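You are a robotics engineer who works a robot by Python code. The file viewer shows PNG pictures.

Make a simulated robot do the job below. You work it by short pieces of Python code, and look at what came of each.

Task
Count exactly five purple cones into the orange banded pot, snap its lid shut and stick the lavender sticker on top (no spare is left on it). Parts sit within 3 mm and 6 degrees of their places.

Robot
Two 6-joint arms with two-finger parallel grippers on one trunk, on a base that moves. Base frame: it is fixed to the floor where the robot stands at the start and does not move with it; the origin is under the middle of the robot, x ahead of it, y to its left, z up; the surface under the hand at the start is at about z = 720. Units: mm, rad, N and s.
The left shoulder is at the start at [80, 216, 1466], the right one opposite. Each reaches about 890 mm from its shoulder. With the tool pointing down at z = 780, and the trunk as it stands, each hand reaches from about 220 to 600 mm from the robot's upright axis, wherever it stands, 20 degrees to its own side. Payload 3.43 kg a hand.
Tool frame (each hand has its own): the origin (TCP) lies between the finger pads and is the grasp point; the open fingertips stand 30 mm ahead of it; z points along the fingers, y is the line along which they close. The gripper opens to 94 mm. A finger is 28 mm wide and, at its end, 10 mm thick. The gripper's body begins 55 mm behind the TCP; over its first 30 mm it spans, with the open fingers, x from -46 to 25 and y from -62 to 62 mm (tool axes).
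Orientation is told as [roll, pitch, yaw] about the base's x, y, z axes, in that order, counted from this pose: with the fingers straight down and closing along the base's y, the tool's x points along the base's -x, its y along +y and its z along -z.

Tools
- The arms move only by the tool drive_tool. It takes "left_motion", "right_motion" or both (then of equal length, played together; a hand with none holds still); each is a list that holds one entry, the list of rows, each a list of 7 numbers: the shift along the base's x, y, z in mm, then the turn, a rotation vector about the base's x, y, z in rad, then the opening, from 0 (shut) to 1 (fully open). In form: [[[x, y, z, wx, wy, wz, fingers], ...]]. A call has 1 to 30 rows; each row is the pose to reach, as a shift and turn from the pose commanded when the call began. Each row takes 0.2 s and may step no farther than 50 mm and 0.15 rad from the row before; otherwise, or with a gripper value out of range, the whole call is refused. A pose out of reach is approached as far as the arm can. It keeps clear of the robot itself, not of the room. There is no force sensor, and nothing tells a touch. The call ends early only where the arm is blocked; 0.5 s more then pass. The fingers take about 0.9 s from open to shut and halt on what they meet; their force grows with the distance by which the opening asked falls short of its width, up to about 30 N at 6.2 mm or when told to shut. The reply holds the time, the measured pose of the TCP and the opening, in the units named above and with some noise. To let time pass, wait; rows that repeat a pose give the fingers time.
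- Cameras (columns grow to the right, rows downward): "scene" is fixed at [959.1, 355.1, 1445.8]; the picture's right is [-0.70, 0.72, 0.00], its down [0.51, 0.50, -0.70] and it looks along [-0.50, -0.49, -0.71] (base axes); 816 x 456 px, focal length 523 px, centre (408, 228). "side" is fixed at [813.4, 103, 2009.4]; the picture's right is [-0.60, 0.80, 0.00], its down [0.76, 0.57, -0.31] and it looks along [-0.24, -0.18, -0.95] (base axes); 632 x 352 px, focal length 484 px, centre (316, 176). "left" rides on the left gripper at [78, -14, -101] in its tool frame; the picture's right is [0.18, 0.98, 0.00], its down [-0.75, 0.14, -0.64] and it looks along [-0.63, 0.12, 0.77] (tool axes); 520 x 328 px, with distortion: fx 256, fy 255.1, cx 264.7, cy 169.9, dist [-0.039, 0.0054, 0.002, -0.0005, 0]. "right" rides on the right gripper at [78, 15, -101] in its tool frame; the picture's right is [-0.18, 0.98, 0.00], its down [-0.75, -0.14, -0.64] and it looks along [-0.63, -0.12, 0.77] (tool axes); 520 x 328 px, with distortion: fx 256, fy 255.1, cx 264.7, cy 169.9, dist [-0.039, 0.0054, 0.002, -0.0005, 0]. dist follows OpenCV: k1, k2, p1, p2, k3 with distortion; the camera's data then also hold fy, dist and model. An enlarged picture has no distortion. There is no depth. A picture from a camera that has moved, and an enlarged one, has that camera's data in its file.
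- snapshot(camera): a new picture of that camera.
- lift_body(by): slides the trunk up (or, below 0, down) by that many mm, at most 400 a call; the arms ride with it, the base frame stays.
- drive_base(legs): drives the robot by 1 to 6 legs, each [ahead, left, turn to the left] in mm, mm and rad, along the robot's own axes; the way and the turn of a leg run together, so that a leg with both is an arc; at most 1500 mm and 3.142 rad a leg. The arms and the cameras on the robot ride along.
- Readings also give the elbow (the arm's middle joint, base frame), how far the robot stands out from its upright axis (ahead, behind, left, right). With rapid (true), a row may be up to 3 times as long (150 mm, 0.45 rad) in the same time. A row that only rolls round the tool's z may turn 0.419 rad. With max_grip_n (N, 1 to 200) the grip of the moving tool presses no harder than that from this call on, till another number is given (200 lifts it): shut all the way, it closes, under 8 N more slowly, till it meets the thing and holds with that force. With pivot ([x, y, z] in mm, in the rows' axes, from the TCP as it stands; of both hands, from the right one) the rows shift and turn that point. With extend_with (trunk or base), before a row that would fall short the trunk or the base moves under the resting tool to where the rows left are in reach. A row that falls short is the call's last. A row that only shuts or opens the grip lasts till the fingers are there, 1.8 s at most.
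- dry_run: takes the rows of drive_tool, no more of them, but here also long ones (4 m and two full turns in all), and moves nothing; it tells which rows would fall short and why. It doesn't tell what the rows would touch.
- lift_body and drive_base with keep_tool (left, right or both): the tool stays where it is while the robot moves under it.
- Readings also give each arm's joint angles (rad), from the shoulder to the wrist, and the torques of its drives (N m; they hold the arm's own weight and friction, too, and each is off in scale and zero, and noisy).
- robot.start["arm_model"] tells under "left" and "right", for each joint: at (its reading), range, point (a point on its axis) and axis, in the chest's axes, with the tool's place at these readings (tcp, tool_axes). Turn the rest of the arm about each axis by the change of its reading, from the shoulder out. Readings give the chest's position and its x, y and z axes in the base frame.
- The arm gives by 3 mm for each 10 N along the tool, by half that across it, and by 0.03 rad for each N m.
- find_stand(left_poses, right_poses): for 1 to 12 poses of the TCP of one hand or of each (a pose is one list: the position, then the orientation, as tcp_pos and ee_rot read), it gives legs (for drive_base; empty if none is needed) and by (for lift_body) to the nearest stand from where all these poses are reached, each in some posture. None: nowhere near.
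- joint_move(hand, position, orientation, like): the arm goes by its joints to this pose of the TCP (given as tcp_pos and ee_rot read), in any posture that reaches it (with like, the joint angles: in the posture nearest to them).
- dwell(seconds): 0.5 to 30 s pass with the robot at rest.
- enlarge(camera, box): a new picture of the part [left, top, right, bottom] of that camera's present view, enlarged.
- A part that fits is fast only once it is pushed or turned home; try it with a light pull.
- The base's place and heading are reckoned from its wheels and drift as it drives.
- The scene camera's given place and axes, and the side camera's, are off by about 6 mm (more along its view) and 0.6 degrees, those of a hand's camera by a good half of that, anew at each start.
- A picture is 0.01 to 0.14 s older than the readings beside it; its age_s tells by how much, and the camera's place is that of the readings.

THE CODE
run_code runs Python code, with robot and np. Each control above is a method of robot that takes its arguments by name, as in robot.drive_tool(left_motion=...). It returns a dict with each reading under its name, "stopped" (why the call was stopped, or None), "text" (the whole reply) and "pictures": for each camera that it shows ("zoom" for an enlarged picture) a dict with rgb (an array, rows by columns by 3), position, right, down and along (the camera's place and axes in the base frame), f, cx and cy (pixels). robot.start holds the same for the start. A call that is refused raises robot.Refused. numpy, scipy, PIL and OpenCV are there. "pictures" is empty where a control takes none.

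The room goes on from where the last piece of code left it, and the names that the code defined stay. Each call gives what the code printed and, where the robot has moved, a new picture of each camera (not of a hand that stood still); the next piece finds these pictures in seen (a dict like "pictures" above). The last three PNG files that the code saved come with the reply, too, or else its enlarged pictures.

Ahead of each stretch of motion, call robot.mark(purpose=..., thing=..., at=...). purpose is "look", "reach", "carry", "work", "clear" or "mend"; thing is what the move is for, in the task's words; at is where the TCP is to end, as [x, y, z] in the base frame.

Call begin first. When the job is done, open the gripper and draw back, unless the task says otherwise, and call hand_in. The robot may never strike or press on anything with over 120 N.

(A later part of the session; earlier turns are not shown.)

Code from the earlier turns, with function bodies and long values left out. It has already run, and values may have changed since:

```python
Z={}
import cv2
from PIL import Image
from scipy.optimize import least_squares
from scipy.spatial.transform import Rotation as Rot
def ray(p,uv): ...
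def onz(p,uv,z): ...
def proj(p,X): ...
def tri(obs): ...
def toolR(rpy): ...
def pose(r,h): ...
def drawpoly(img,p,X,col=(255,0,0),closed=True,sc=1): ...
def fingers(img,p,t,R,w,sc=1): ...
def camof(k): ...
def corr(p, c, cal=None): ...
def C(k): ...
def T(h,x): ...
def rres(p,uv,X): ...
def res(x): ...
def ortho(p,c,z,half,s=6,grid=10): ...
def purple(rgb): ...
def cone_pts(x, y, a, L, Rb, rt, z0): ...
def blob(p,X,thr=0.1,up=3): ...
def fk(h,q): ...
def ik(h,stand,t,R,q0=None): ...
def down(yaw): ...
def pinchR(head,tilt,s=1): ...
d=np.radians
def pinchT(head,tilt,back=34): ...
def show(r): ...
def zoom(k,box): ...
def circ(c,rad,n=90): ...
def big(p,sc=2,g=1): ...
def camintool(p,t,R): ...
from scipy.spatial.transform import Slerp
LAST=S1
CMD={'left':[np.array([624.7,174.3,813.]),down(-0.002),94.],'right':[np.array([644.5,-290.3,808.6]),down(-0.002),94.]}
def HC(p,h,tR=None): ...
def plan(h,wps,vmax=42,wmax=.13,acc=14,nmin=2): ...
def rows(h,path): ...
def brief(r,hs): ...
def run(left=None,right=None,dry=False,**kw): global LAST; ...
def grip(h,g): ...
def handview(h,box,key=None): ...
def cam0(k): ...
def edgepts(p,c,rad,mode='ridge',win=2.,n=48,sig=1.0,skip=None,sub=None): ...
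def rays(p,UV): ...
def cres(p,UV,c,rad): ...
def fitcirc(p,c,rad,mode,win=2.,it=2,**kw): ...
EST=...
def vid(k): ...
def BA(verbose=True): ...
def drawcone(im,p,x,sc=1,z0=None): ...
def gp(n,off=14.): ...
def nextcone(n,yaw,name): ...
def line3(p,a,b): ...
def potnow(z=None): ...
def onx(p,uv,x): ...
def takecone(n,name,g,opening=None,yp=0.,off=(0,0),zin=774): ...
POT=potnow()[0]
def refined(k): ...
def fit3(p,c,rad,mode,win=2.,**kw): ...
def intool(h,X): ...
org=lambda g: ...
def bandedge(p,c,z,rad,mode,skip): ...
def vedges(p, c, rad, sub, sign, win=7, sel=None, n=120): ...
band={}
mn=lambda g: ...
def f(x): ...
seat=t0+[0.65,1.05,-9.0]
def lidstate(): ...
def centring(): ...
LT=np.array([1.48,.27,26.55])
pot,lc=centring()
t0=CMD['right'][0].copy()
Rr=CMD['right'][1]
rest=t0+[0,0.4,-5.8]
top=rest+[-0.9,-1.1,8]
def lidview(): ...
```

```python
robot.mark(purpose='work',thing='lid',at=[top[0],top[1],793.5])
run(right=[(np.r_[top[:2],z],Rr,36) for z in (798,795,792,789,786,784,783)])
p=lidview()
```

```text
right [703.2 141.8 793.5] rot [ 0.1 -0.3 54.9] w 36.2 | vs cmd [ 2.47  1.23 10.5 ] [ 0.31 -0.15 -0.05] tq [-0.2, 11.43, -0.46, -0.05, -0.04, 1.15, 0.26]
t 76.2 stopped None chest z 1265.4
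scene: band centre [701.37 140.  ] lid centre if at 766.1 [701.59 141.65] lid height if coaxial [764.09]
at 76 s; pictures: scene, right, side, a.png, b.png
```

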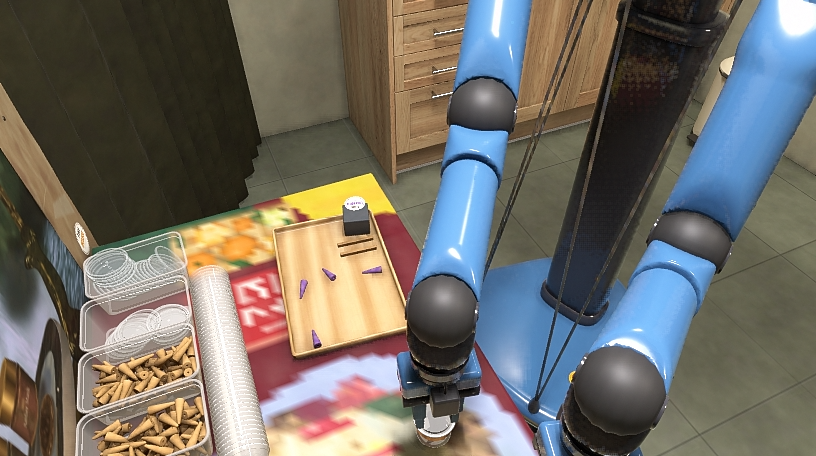

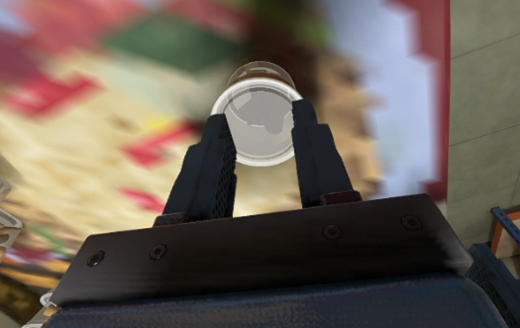

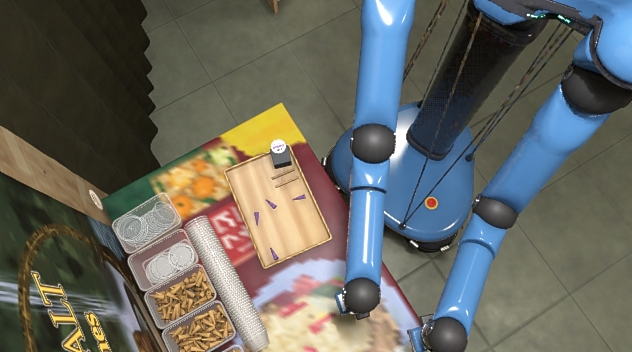

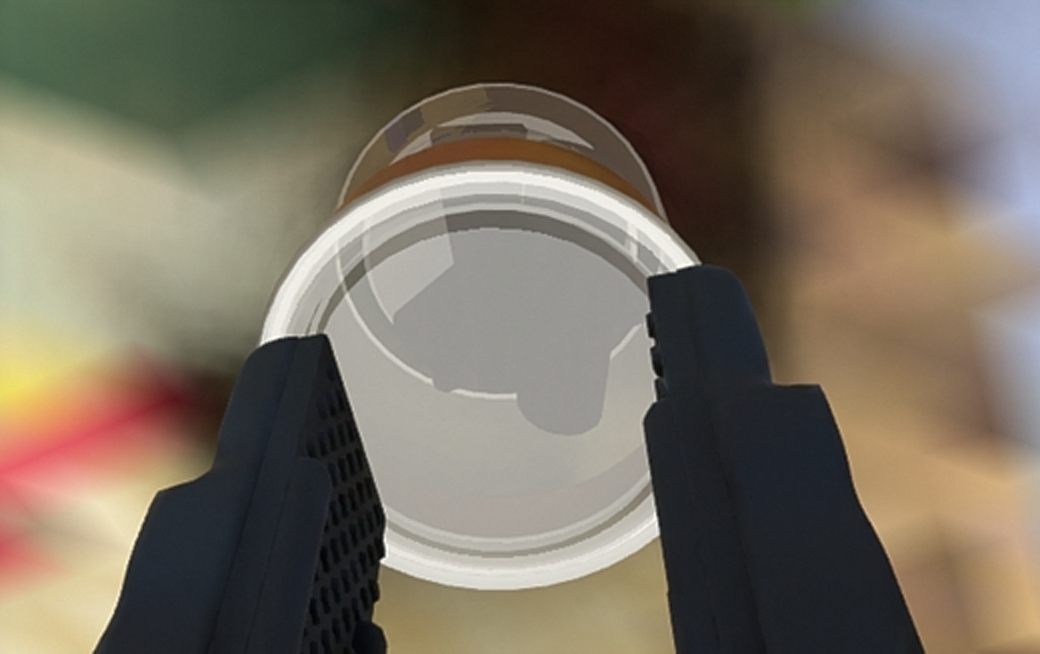

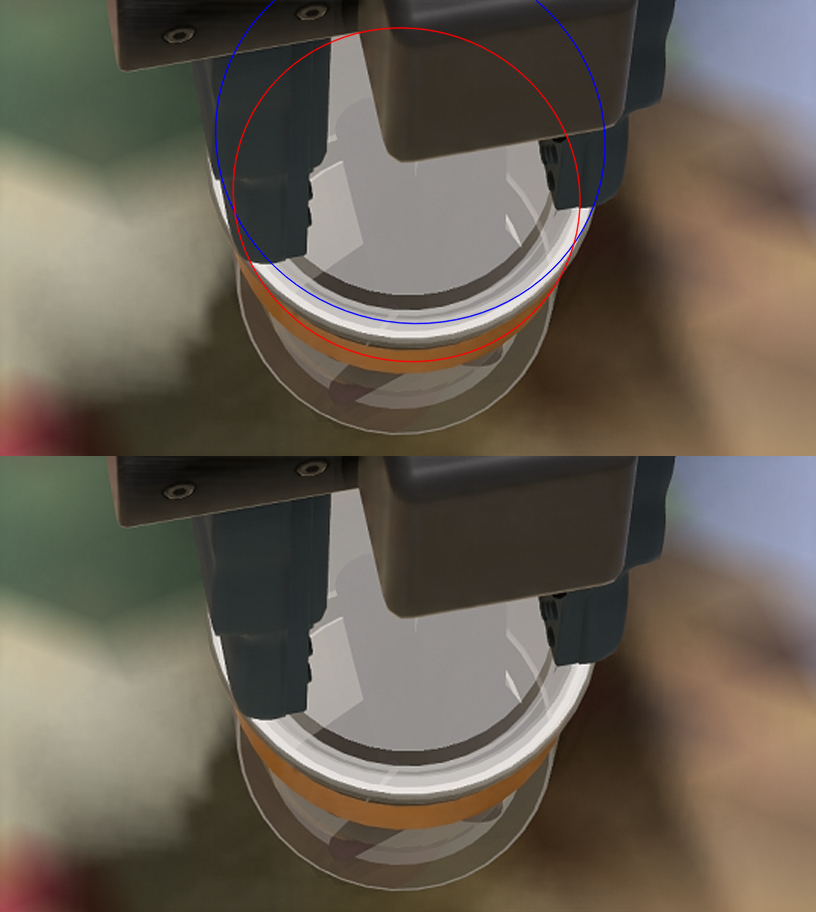

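```python
def rel():
    zoom('sO2',[405,400,465,450]);ps=C('sO2')
    EB=vedges(ps,np.r_[POT[:2],band['bot'][0]],band['bot'][1],org,-1,14,sel=1)
    b=least_squares(lambda x:cres(ps,EB,np.r_[x,band['bot'][0]],band['bot'][1]),POT[:2],loss='cauchy',f_scale=.15).x
    ES=vedges(ps,np.r_[b,765],29.02,mn,-1,6,sel=1)
    z=least_squares(lambda x:cres(ps,ES,np.r_[b,x[0]],29.02),[766],loss='cauchy',f_scale=.15).x
    EP=vedges(ps,np.r_[b,765],22.5,mn,-1,6,sel=1)
    z2=least_squares(lambda x:cres(ps,EP,np.r_[b,x[0]],22.5),[766],loss='cauchy',f_scale=.15).x
    print('band centre (if on the table)',b,'lid height if coaxial: flange',z,'panel',z2)
    im=Z['sO2']['rgb'].copy()
    for u,v in np.vstack([EB,ES,EP]): cv2.circle(im,(int(u),int(v)),1,(255,0,0),-1)
    Image.fromarray(im).save('b.png');return b
rel()
p=handview('right',[225,55,305,105]);Image.fromarray(big(p,2)).save('a.png')
q=robot.enlarge(camera='left',box=[330,180,410,240])['pictures']['zoom'];Image.fromarray(big(q,2)).save('c.png')
```

```text
band centre (if on the table) [703.   141.26] lid height if coaxial: flange [765.24] panel [764.83]
at 76 s; pictures: b.png, a.png, c.png
```

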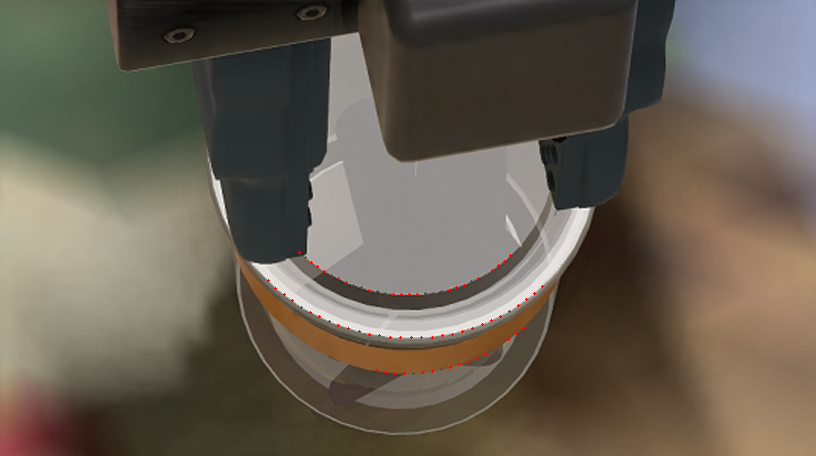

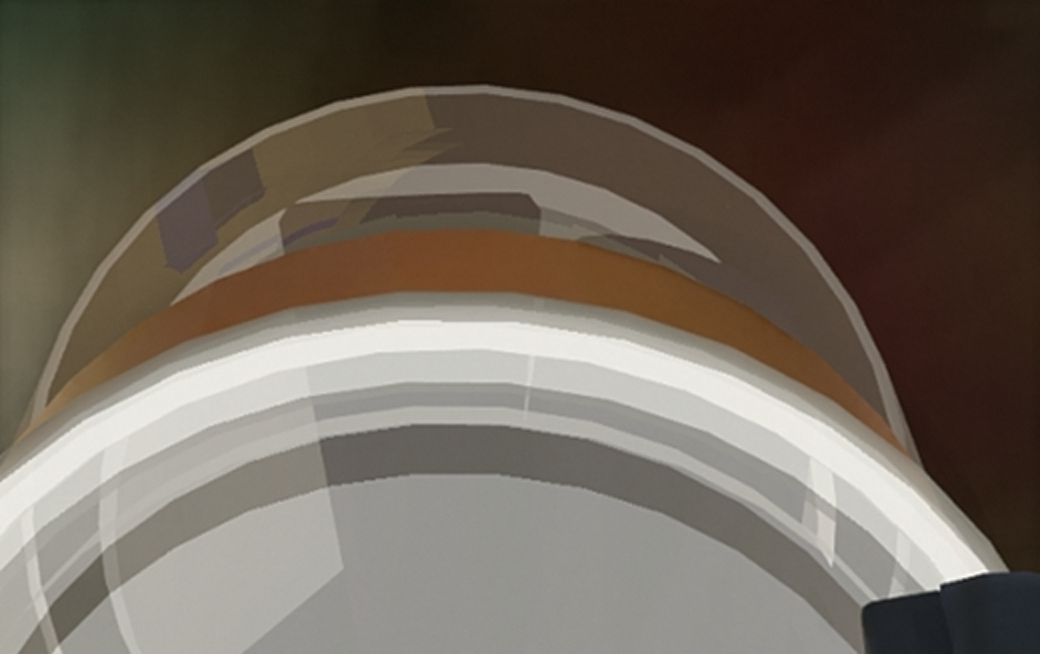

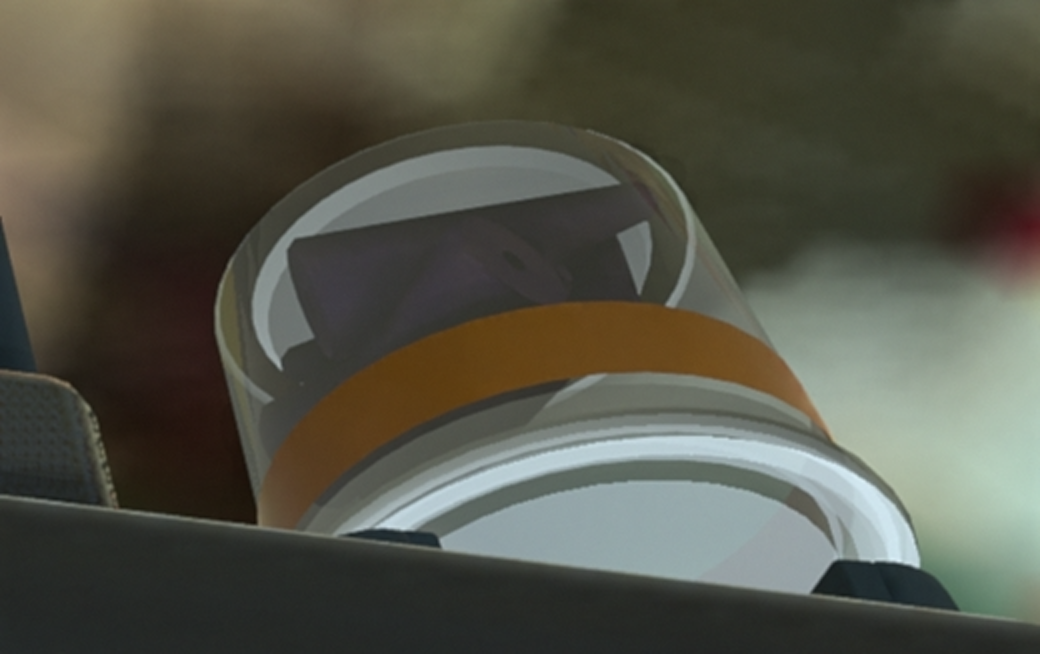

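```python
c=np.array([701.7,140.6])
robot.mark(purpose='work',thing='lid',at=[*c,797])
run(right=[(np.r_[top[:2],786],Rr,36),(np.r_[top[:2],791],Rr,36),(np.r_[top[:2],796],Rr,36),(np.r_[c,798.5],Rr,36),(np.r_[c,798.5],Rr,66)])
b=rel();Image.open('b.png').save('c.png')
p=handview('right',[180,45,350,180]);cc,n,e=fit3(p,np.r_[b,765],29.02,'fall',1.5,skip=lambda uv:uv[1]<150);print(cc,n,e)
Image.fromarray(big(p,2)).save('a.png')
```

```text
right [702.2 140.8 798.5] rot [ 0.2 -0.2 54.9] w 66.2 | vs cmd [0.5 0.2 0. ] [ 0.24  0.04 -0.05] tq [-0.63, 21.2, -0.52, 5.08, 0.12, 0.02, 0.3]
t 77.7 stopped None chest z 1264.6
band centre (if on the table) [702.3  140.24] lid height if coaxial: flange [765.41] panel [764.99]
[701.6  140.11 765.21] 31 0.07011135792336533
at 78 s; pictures: scene, right, side, b.png, c.png, a.png
```

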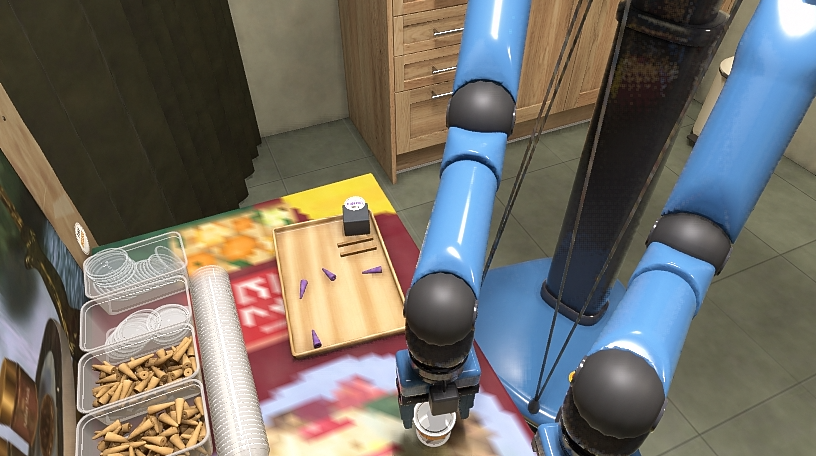

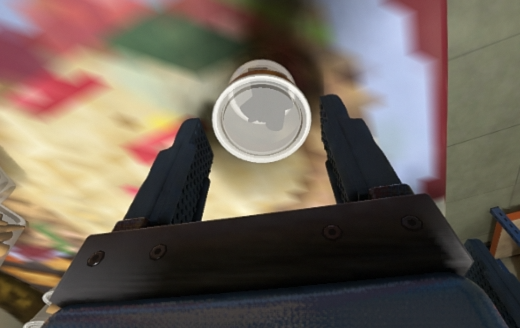

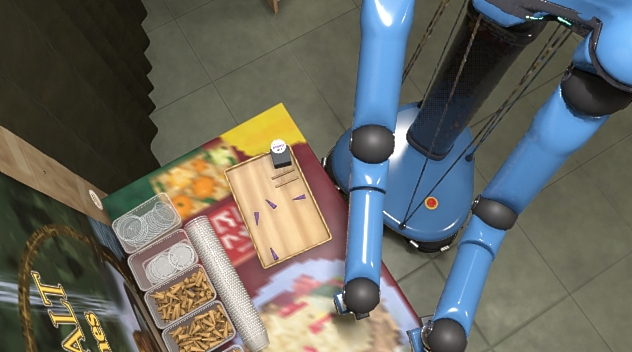

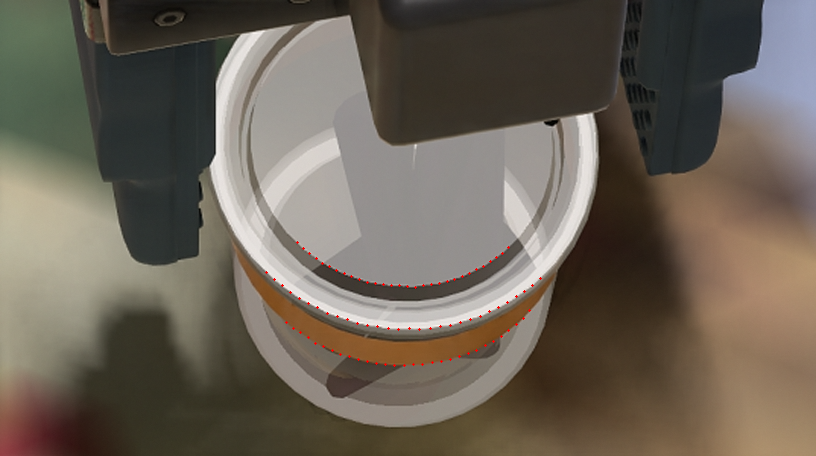

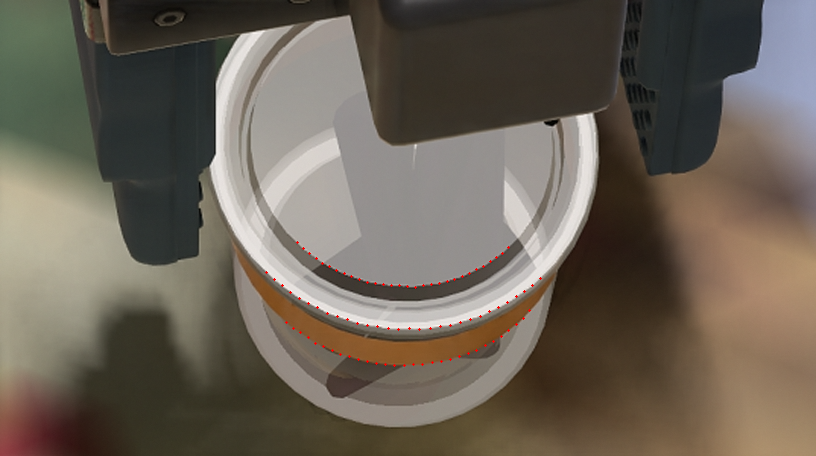

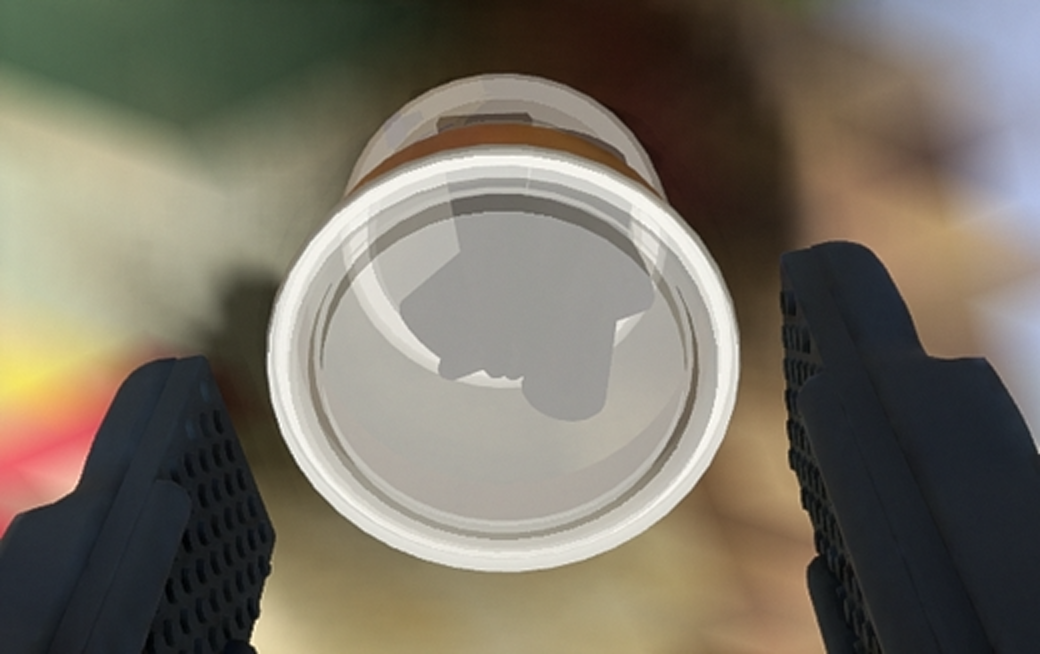

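```python
c=np.array([701.7,140.4])
run(right=[(np.r_[c,z],Rr,66) for z in (796,793.5,792.6)])
run(right=grip('right',0),max_grip_n=8)
run(right=[(np.r_[c,z],Rr,0) for z in (794,796.3,797.6)])
b=rel()
p=handview('right',[180,45,350,180]);cc,n,e=fit3(p,np.r_[c,770.3],29.02,'fall',1.5,skip=lambda uv:uv[1]<150);print(cc,intool('right',cc),n,e)
Image.fromarray(big(p,2)).save('a.png')
q=robot.enlarge(camera='left',box=[330,180,410,240])['pictures']['zoom'];Image.fromarray(big(q,2)).save('c.png')
```

```text
right [701.4 139.7 791.9] rot [ 0.2 -0.2 54.9] w 66.2 | vs cmd [-0.3 -0.7 -0.7] [ 0.24  0.04 -0.05] tq [-0.3, 20.65, -0.6, 5.52, 0.19, 0.0, 0.28]
t 78.5 stopped None chest z 1264.6
right [702.9 140.3 793.3] rot [ 0.2 -0.1 54.9] w 57.4 | vs cmd [ 1.2 -0.1  0.7] [ 0.15  0.11 -0.05] tq [-0.69, 20.77, -0.19, 5.41, 0.08, 0.01, 0.32]
t 79.7 stopped None chest z 1264.6
right [700.9 140.6 797.9] rot [ 0.2 -0.1 54.9] w 57.4 | vs cmd [-0.8  0.2  0.3] [ 0.15  0.11 -0.05] tq [-0.6, 21.18, -0.32, 5.74, 0.08, -0.12, 0.3]
t 80.8 stopped None chest z 1264.6
band centre (if on the table) [700.18 138.78] lid height if coaxial: flange [765.39] panel [765.12]
[700.09 140.17 770.57] [ 0.85  0.33 27.33] 32 0.08006257125262507
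at 81 s; pictures: scene, right, side, b.png, a.png, c.png
```

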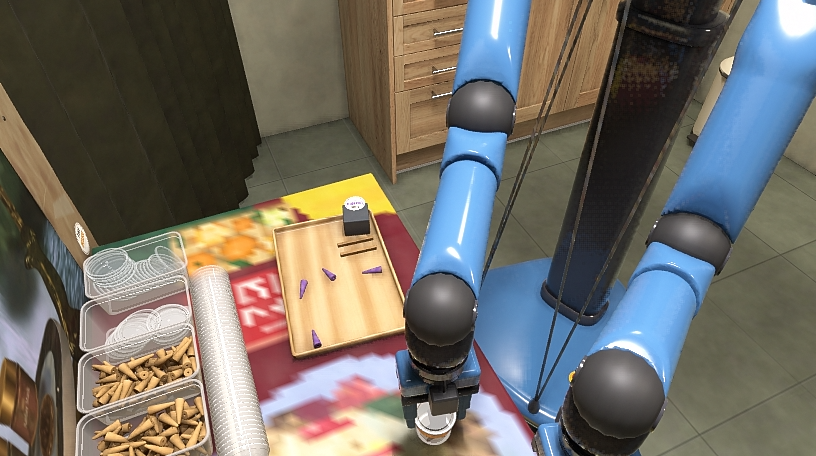

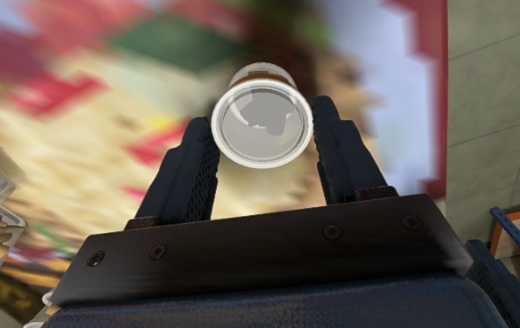

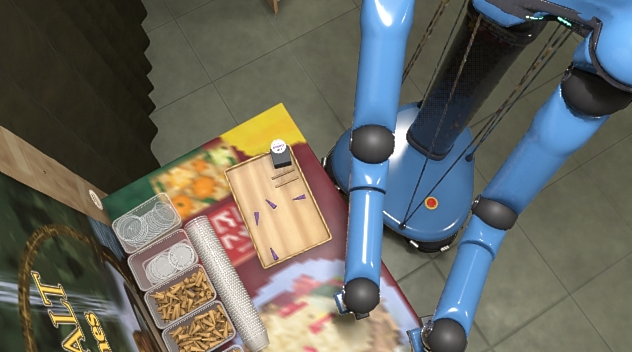

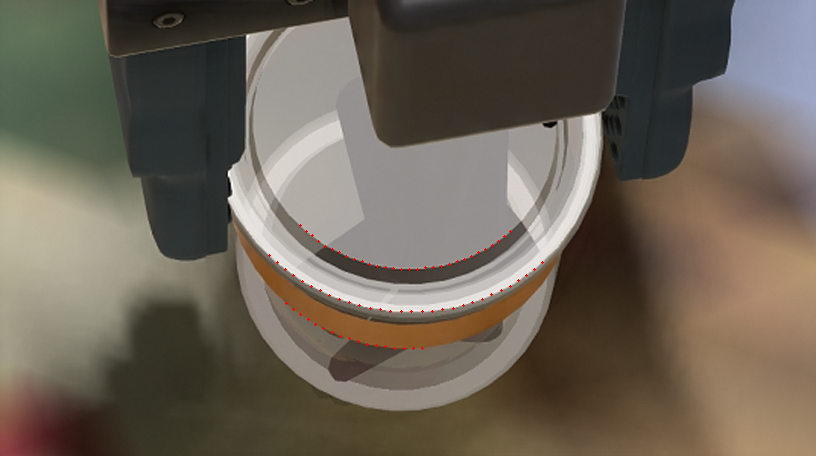

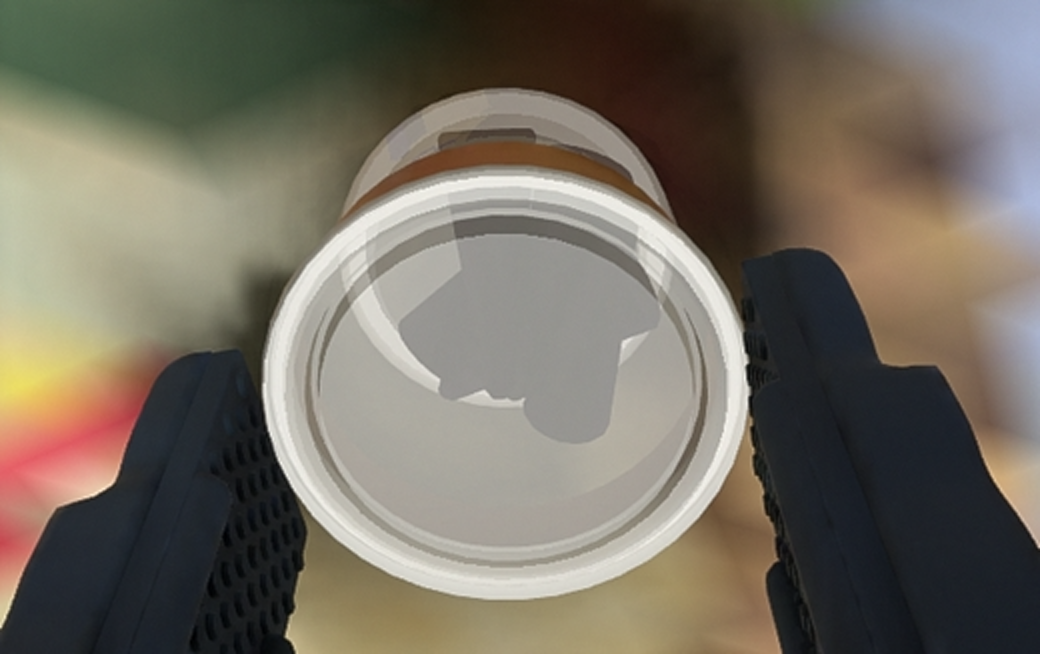

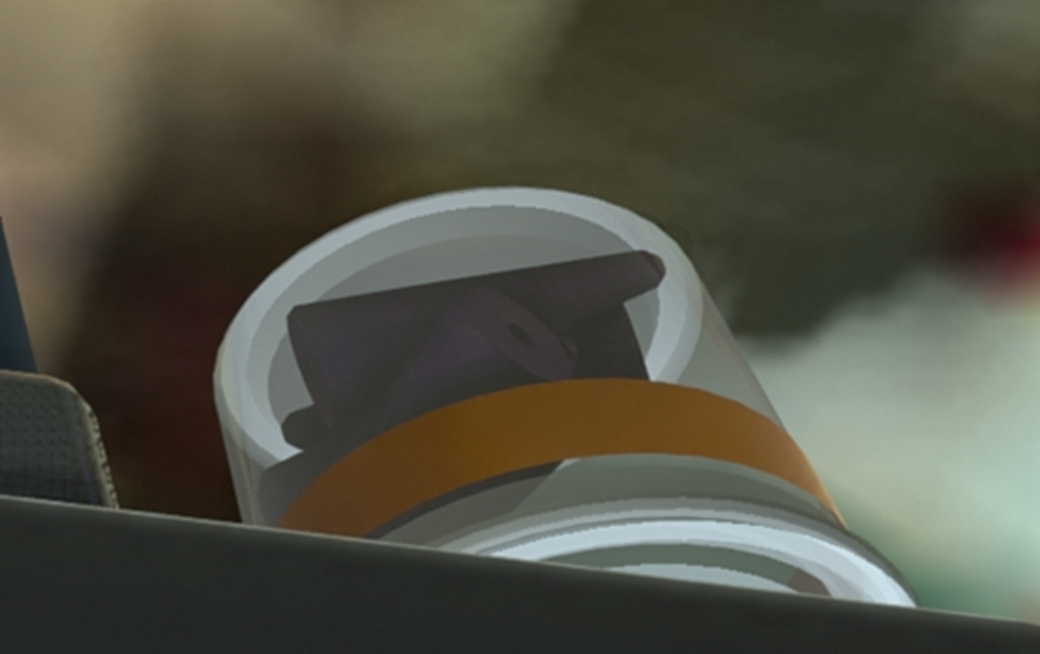

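```python
robot.mark(purpose='clear',thing='lid',at=[*c,792.4])
run(right=[(np.r_[c,z],Rr,0) for z in (796,793.5,792.4)])
run(right=grip('right',68))
STK=EST['stk'][:3].copy();HS=d(46);TH=d(8)
def pinchpose(C0,head,tilt,tab=10.,back=0.):
    R=pinchR(head,tilt);far=C0+20*np.array([np.cos(head),np.sin(head),0]);return far-R[:,2]*(70-tab+back),R
tp,Rp=pinchpose(STK,HS,TH,back=24);print(tp)
BODY=np.array([[x,y,z] for x in(-46,25) for y in(-54,54) for z in(-55,-110)]+[[x,y,z] for x in(60,100) for y in(-8,38) for z in(-85,-125)])
def check(h,path,q=None):
    st=(LAST['chest position'][0],LAST['chest position'][1],-0.003,LAST['chest position'][2]);q=LAST[h+'_joint angles'] if q is None else q
    for t,R,w in path:
        q,e,m,el=ik(h,st,t,R,q);B=BODY@R.T+t;F=np.array([[x,y,30] for x in(-14,14) for y in(-w/2-10,w/2+10)])@R.T+t
        print(t.round(),'w',round(w),'err',round(e,1),'q',q[[0,1,3,4,5,6]],'body low',B[np.argmin(B[:,2])].round(),'tip low',F[np.argmin(F[:,2])].round())
t=CMD['right'][0]
pa=plan('right',[(t+[0,0,14],Rr,68),(t+[-20,-30,30],None,None),([545,-110,835],None,None),([450,-270,805],Rp,22),(tp,None,None)],acc=12)
check('right',pa);run(right=pa,dry=True)
sc=corr(seen['scene'],'scene');print('curtain foot',onz(sc,(250,195),0),onz(sc,(258,140),0),onz(sc,(225,212),0))
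```

```text
right [701.7 140.7 791.9] rot [ 0.2 -0.1 54.9] w 57.4 | vs cmd [ 0.   0.3 -0.5] [ 0.15  0.11 -0.05] tq [-0.33, 21.43, -0.57, 5.1, 0.1, 0.07, 0.3]
t 81.8 stopped None chest z 1264.6
right [701.4 140.2 793.2] rot [ 0.2 -0.1 54.9] w 68.4 | vs cmd [-0.3 -0.2  0.8] [ 0.15  0.11 -0.05] tq [-0.76, 20.81, -0.45, 5.16, 0.14, 0.01, 0.29]
t 82.3 stopped None chest z 1264.6
[ 447.67 -311.92  775.71]
[702. 140. 800.] w 68 err 0.0 q [-0.57  0.8   0.78  0.   -1.58 -0.4 ] body low [772. 147. 855.] tip low [746. 127. 770.]
[700. 138. 812.] w 67 err 0.0 q [-0.56  0.77  0.88  0.03 -1.63 -0.38] body low [729.  84. 865.] tip low [727. 101. 780.]
[687. 118. 821.] w 65 err 0.0 q [-0.52  0.66  1.11  0.09 -1.72 -0.34] body low [712.  59. 870.] tip low [710.  83. 787.]
[671.  94. 824.] w 62 err 0.0 q [-0.46  0.54  1.31  0.18 -1.76 -0.29] body low [692.  29. 868.] tip low [690.  62. 787.]
[656.  70. 827.] w 60 err 0.0 q [-0.4   0.44  1.47  0.27 -1.78 -0.23] body low [671.  -1. 863.] tip low [671.  40. 787.]
[640.  45. 829.] w 57 err 0.0 q [-0.33  0.35  1.6   0.36 -1.78 -0.18] body low [649. -30. 858.] tip low [652.  19. 787.]
[624.  19. 831.] w 54 err 0.0 q [-0.25  0.25  1.72  0.46 -1.76 -0.14] body low [627. -59. 853.] tip low [633.  -1. 787.]
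[608.  -6. 833.] w 51 err 0.0 q [-0.17  0.17  1.81  0.55 -1.74 -0.11] body low [605. -86. 847.] tip low [614. -22. 787.]
[592. -32. 834.] w 48 err 0.0 q [-0.07  0.08  1.88  0.65 -1.71 -0.09] body low [ 582. -112.  840.] tip low [596. -43. 788.]
[577. -58. 834.] w 46 err 0.0 q [ 0.03  0.    1.94  0.75 -1.69 -0.09] body low [ 560. -137.  833.] tip low [579. -64. 788.]
[561. -84. 835.] w 43 err 0.0 q [ 0.15 -0.07  1.97  0.84 -1.67 -0.1 ] body low [ 537. -161.  826.] tip low [562. -84. 789.]
[ 546. -109.  835.] w 40 err 0.0 q [ 0.27 -0.13  1.99  0.94 -1.66 -0.11] body low [ 515. -183.  819.] tip low [ 546. -104.  791.]
[ 529. -134.  834.] w 37 err 0.0 q [ 0.4  -0.18  1.99  1.04 -1.68 -0.13] body low [ 492. -203.  812.] tip low [ 529. -124.  792.]
[ 510. -160.  832.] w 34 err 0.0 q [ 0.54 -0.23  1.98  1.12 -1.71 -0.16] body low [ 468. -223.  803.] tip low [ 511. -145.  791.]
[ 491. -185.  828.] w 31 err 0.0 q [ 0.69 -0.26  1.95  1.2  -1.75 -0.18] body low [ 443. -241.  794.] tip low [ 493. -166.  790.]
[ 474. -210.  822.] w 29 err 0.0 q [ 0.83 -0.28  1.89  1.27 -1.81 -0.19] body low [ 421. -259.  784.] tip low [ 477. -188.  788.]
[ 460. -236.  816.] w 26 err 0.0 q [ 0.97 -0.27  1.82  1.32 -1.86 -0.19] body low [ 403. -276.  774.] tip low [ 465. -210.  785.]
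[ 452. -259.  809.] w 23 err 0.0 q [ 1.07 -0.25  1.75  1.37 -1.89 -0.17] body low [ 392. -290.  764.] tip low [ 459. -231.  782.]
[ 449. -280.  800.] w 22 err 0.0 q [ 1.12 -0.22  1.67  1.38 -1.91 -0.17] body low [ 439. -356.  755.] tip low [ 478. -270.  775.]
[ 448. -298.  788.] w 22 err 0.0 q [ 1.15 -0.16  1.58  1.36 -1.93 -0.22] body low [ 438. -374.  742.] tip low [ 477. -288.  763.]
[ 448. -308.  779.] w 22 err 0.0 q [ 1.17 -0.13  1.52  1.35 -1.94 -0.25] body low [ 438. -384.  733.] tip low [ 476. -298.  754.]
[ 448. -312.  776.] w 22 err 0.0 q [ 1.17 -0.12  1.5   1.34 -1.94 -0.26] body low [ 438. -388.  730.] tip low [ 476. -302.  751.]
22 rows; right hand would fall short: row 16, 17, 18, 19, 20, 21, 22 (row 16: the arm would meet the robot's body; short by 31.0 mm and 0.122 rad; another posture of the arm reaches the last pose; with extend_with the robot looks for a place from which the rows are in reach)
curtain foot [  244.02 -1317.33     0.  ] [   -7.7  -1636.35     0.  ] [  375.24 -1299.23     0.  ]
at 82 s; pictures: scene, right, side
```

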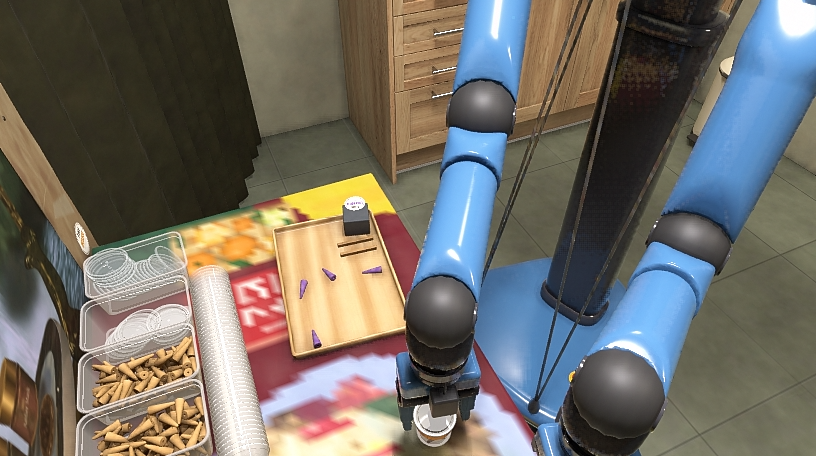

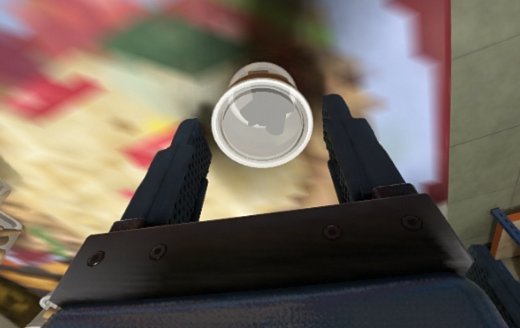

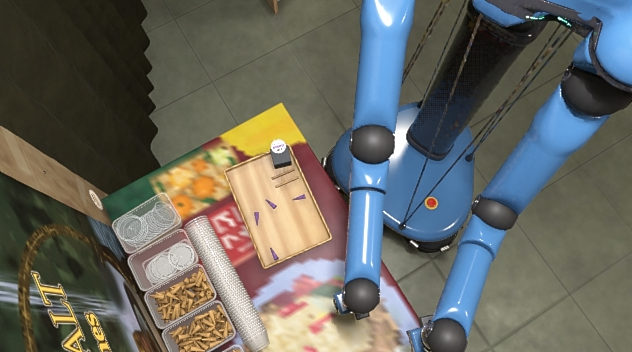

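```python
def mid(Ra,Rb,f): return Slerp([0,1],Rot.from_matrix([Ra,Rb]))(f).as_matrix()
t=CMD['right'][0]
for name,hs in [('46',46),('52',52),('40',40)]:
    tp,Rp=pinchpose(STK,d(hs),TH,back=24)
    pa=plan('right',[(t+[0,0,14],Rr,68),(t+[-12,-35,28],None,None),([610,-150,825],mid(Rr,Rp,.4),None),([530,-290,822],mid(Rr,Rp,.75),22),(tp+[12,-8,20],Rp,None),(tp,None,None)],acc=12)
    print(name);run(right=pa,dry=True)
    if hs==46: check('right',pa)
```

```text
46
23 rows; every row is in reach
[702. 140. 799.] w 68 err 0.0 q [-0.57  0.8   0.78  0.   -1.58 -0.4 ] body low [772. 147. 854.] tip low [746. 127. 769.]
[700. 135. 813.] w 67 err 0.0 q [-0.55  0.76  0.89  0.02 -1.64 -0.39] body low [729.  81. 866.] tip low [726.  99. 782.]
[691. 109. 820.] w 64 err 0.0 q [-0.51  0.66  1.1   0.07 -1.73 -0.38] body low [717.  51. 871.] tip low [715.  74. 787.]
[679.  72. 822.] w 61 err 0.0 q [-0.43  0.55  1.3   0.15 -1.78 -0.36] body low [702.   9. 867.] tip low [699.  39. 786.]
[668.  33. 823.] w 57 err 0.0 q [-0.34  0.45  1.45  0.23 -1.81 -0.35] body low [686. -35. 863.] tip low [684.   3. 785.]
[657.  -6. 824.] w 53 err 0.0 q [-0.24  0.37  1.57  0.32 -1.83 -0.34] body low [671. -78. 858.] tip low [669. -32. 784.]
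[646. -45. 824.] w 49 err 0.0 q [-0.13  0.3   1.65  0.41 -1.84 -0.34] body low [ 654. -121.  852.] tip low [655. -67. 783.]
[634. -83. 825.] w 45 err 0.0 q [-0.01  0.24  1.71  0.5  -1.85 -0.35] body low [ 637. -162.  846.] tip low [ 640. -101.  782.]
[ 621. -122.  825.] w 41 err 0.0 q [ 0.11  0.19  1.75  0.59 -1.86 -0.36] body low [ 619. -201.  840.] tip low [ 625. -134.  782.]
[ 607. -156.  825.] w 37 err 0.0 q [ 0.24  0.15  1.78  0.69 -1.87 -0.37] body low [ 599. -236.  833.] tip low [ 609. -164.  782.]
[ 597. -182.  825.] w 35 err 0.0 q [ 0.34  0.12  1.77  0.78 -1.87 -0.36] body low [ 581. -262.  826.] tip low [ 597. -185.  782.]
[ 585. -209.  825.] w 32 err 0.0 q [ 0.45  0.1   1.76  0.87 -1.88 -0.36] body low [ 563. -287.  818.] tip low [ 585. -207.  783.]
[ 572. -235.  824.] w 29 err 0.0 q [ 0.56  0.08  1.74  0.95 -1.89 -0.35] body low [ 544. -310.  811.] tip low [ 571. -228.  784.]
[ 558. -259.  824.] w 27 err 0.0 q [ 0.67  0.07  1.71  1.03 -1.91 -0.33] body low [ 523. -330.  803.] tip low [ 557. -248.  785.]
[ 542. -279.  823.] w 24 err 0.0 q [ 0.76  0.05  1.68  1.1  -1.92 -0.31] body low [ 502. -345.  797.] tip low [ 542. -263.  786.]
[ 526. -293.  822.] w 22 err 0.0 q [ 0.85  0.02  1.66  1.17 -1.93 -0.28] body low [ 480. -352.  790.] tip low [ 527. -273.  788.]
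[ 509. -303.  818.] w 22 err 0.0 q [ 0.92 -0.01  1.64  1.23 -1.93 -0.25] body low [ 459. -355.  782.] tip low [ 512. -280.  786.]
[ 491. -312.  812.] w 22 err 0.0 q [ 1.01 -0.04  1.62  1.29 -1.93 -0.23] body low [ 436. -356.  772.] tip low [ 495. -286.  782.]
[ 475. -317.  805.] w 22 err 0.0 q [ 1.08 -0.07  1.59  1.33 -1.94 -0.21] body low [ 417. -354.  762.] tip low [ 481. -290.  778.]
[ 464. -320.  799.] w 22 err 0.0 q [ 1.13 -0.09  1.56  1.36 -1.93 -0.2 ] body low [ 404. -350.  754.] tip low [ 472. -291.  773.]
[ 455. -319.  790.] w 22 err 0.0 q [ 1.16 -0.11  1.53  1.36 -1.94 -0.21] body low [ 445. -395.  744.] tip low [ 484. -309.  765.]
[ 450. -314.  780.] w 22 err 0.0 q [ 1.17 -0.12  1.51  1.35 -1.94 -0.25] body low [ 440. -391.  734.] tip low [ 478. -305.  755.]
[ 448. -312.  776.] w 22 err 0.0 q [ 1.17 -0.12  1.5   1.34 -1.94 -0.26] body low [ 438. -388.  730.] tip low [ 476. -302.  751.]
52
22 rows; every row is in reach
40
23 rows; every row is in reach
at 82 s; pictures: scene, side
```

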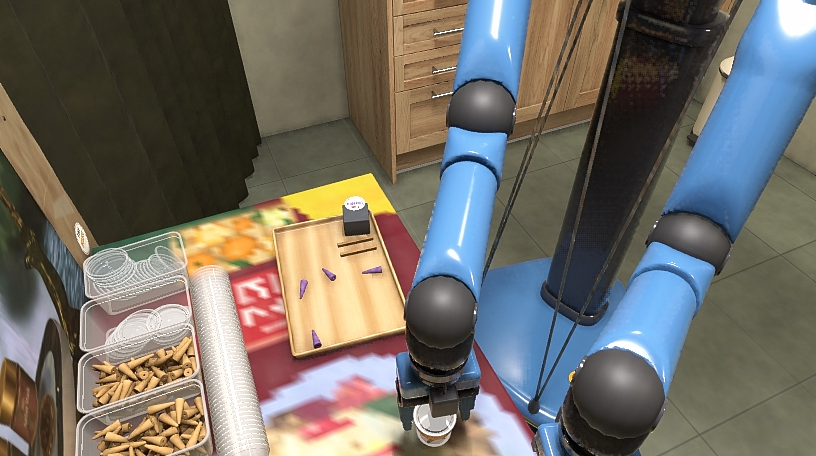

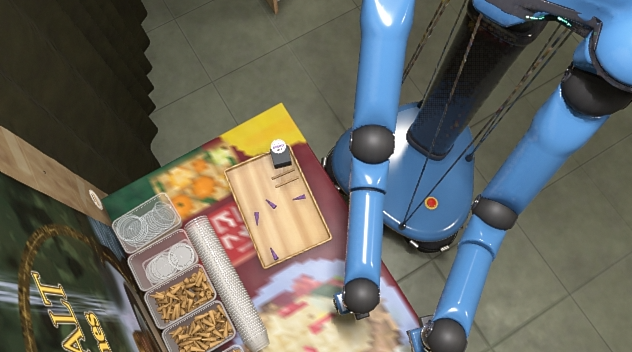

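```python
tp,Rp=pinchpose(STK,HS,TH,back=24)
robot.mark(purpose='reach',thing='lavender sticker',at=list(pinchpose(STK,HS,TH)[0]))
t=CMD['right'][0]
pa=plan('right',[(t+[0,0,14],Rr,68),(t+[-12,-35,28],None,None),([610,-150,825],mid(Rr,Rp,.4),None),([530,-290,824],mid(Rr,Rp,.75),22),(tp+[12,-8,22],Rp,None),(tp,None,None)],acc=12)
run(right=pa)
p=handview('right',[160,30,370,180],'rS2');im=big(p,2,.8);fingers(im,p,*pose(LAST,'right'),LAST['right_gripper_width'],2);drawpoly(im,p,circ(STK,20),sc=2);Image.fromarray(im).save('a.png')
zoom('sS',[320,150,420,240]);im=Z['sS']['rgb'].copy();fingers(im,C('sS'),*pose(LAST,'right'),LAST['right_gripper_width']);Image.fromarray(im).save('b.png')
b=rel()
```

```text
right [ 449.  -312.5  775.4] rot [ 81.9  -0.1 -44. ] w 23.0 | vs cmd [ 1.33 -0.58 -0.31] [-0.09  0.01 -0.  ] tq [-0.87, 4.66, -0.26, 4.78, 1.17, -0.29, 0.4]
t 87.6 stopped None chest z 1264.6
band centre (if on the table) [701.69 140.67] lid height if coaxial: flange [765.41] panel [764.97]
at 88 s; pictures: scene, right, side, a.png, b.png
```

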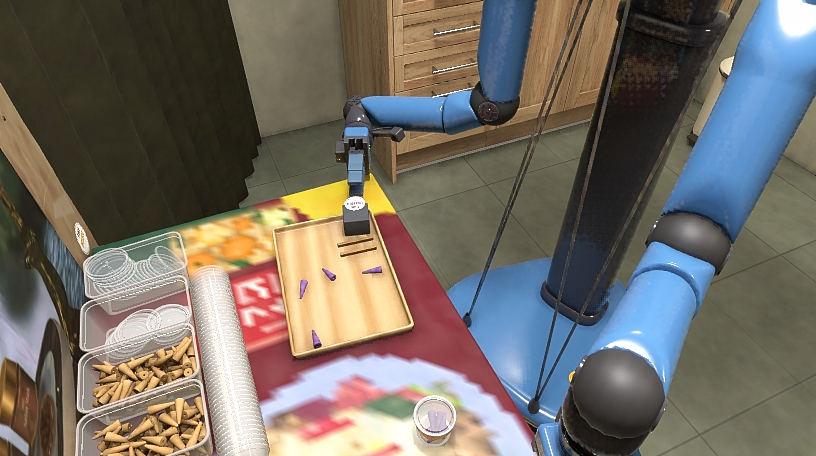

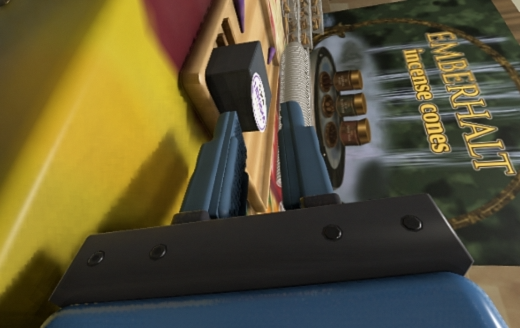

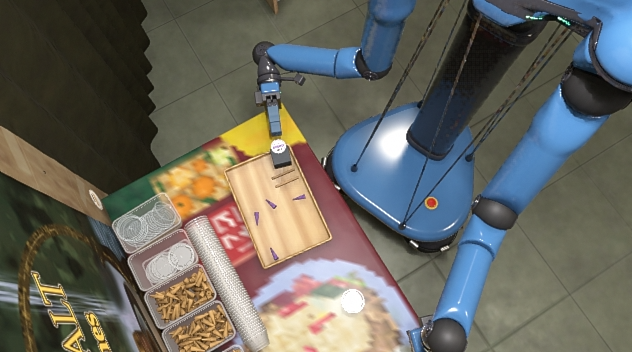

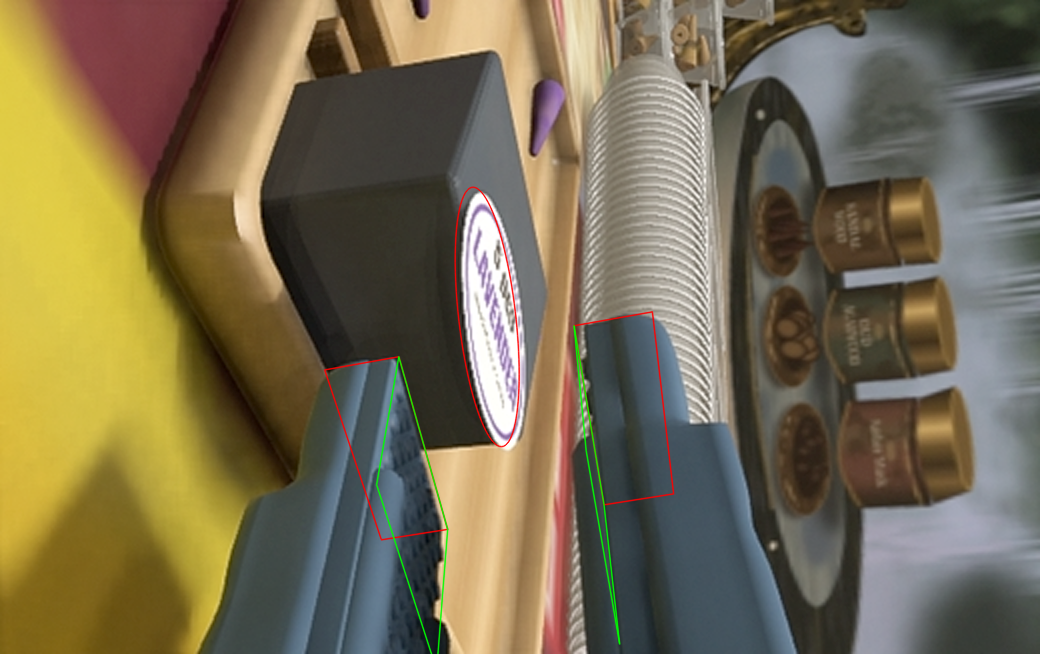

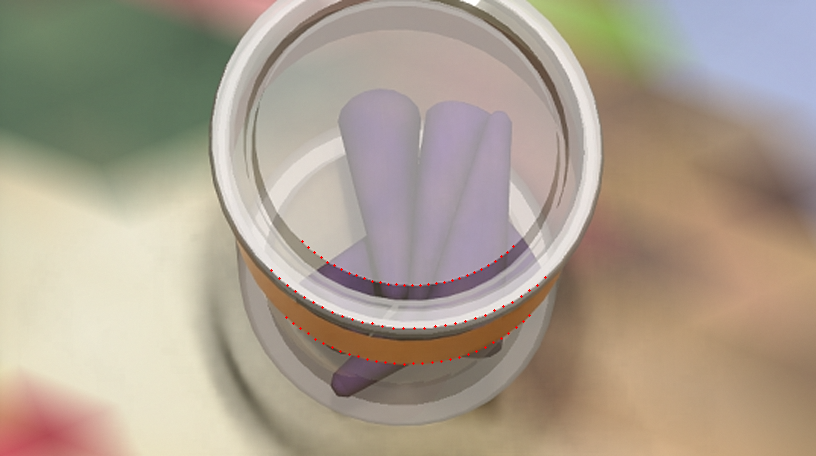

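```python
LIDC=np.r_[b,765.3]
p=handview('right',[235,65,285,140]);Image.fromarray(big(p,2)).save('c.png')
tq,_=pinchpose(STK+[0,0,0.7],HS,TH,tab=10.)
run(right=plan('right',[(tq,None,None)],acc=7))
p=handview('right',[200,60,320,160],'rS3');im=big(p,2,.8);drawpoly(im,p,circ(STK,20),sc=2);Image.fromarray(im).save('a.png')
zoom('dS',[250,115,310,175]);im=Z['dS']['rgb'].copy();fingers(im,C('dS'),*pose(LAST,'right'),LAST['right_gripper_width']);Image.fromarray(im).save('b.png')
```

```text
right [ 465.1 -294.   773. ] rot [ 81.9  -0.1 -44. ] w 23.0 | vs cmd [ 0.92  0.82 -0.07] [-0.09  0.01 -0.  ] tq [-0.69, 4.49, -0.48, 4.29, 1.21, -0.22, 0.28]
t 89.1 stopped None chest z 1264.6
at 89 s; pictures: scene, right, side, c.png, a.png, b.png
```

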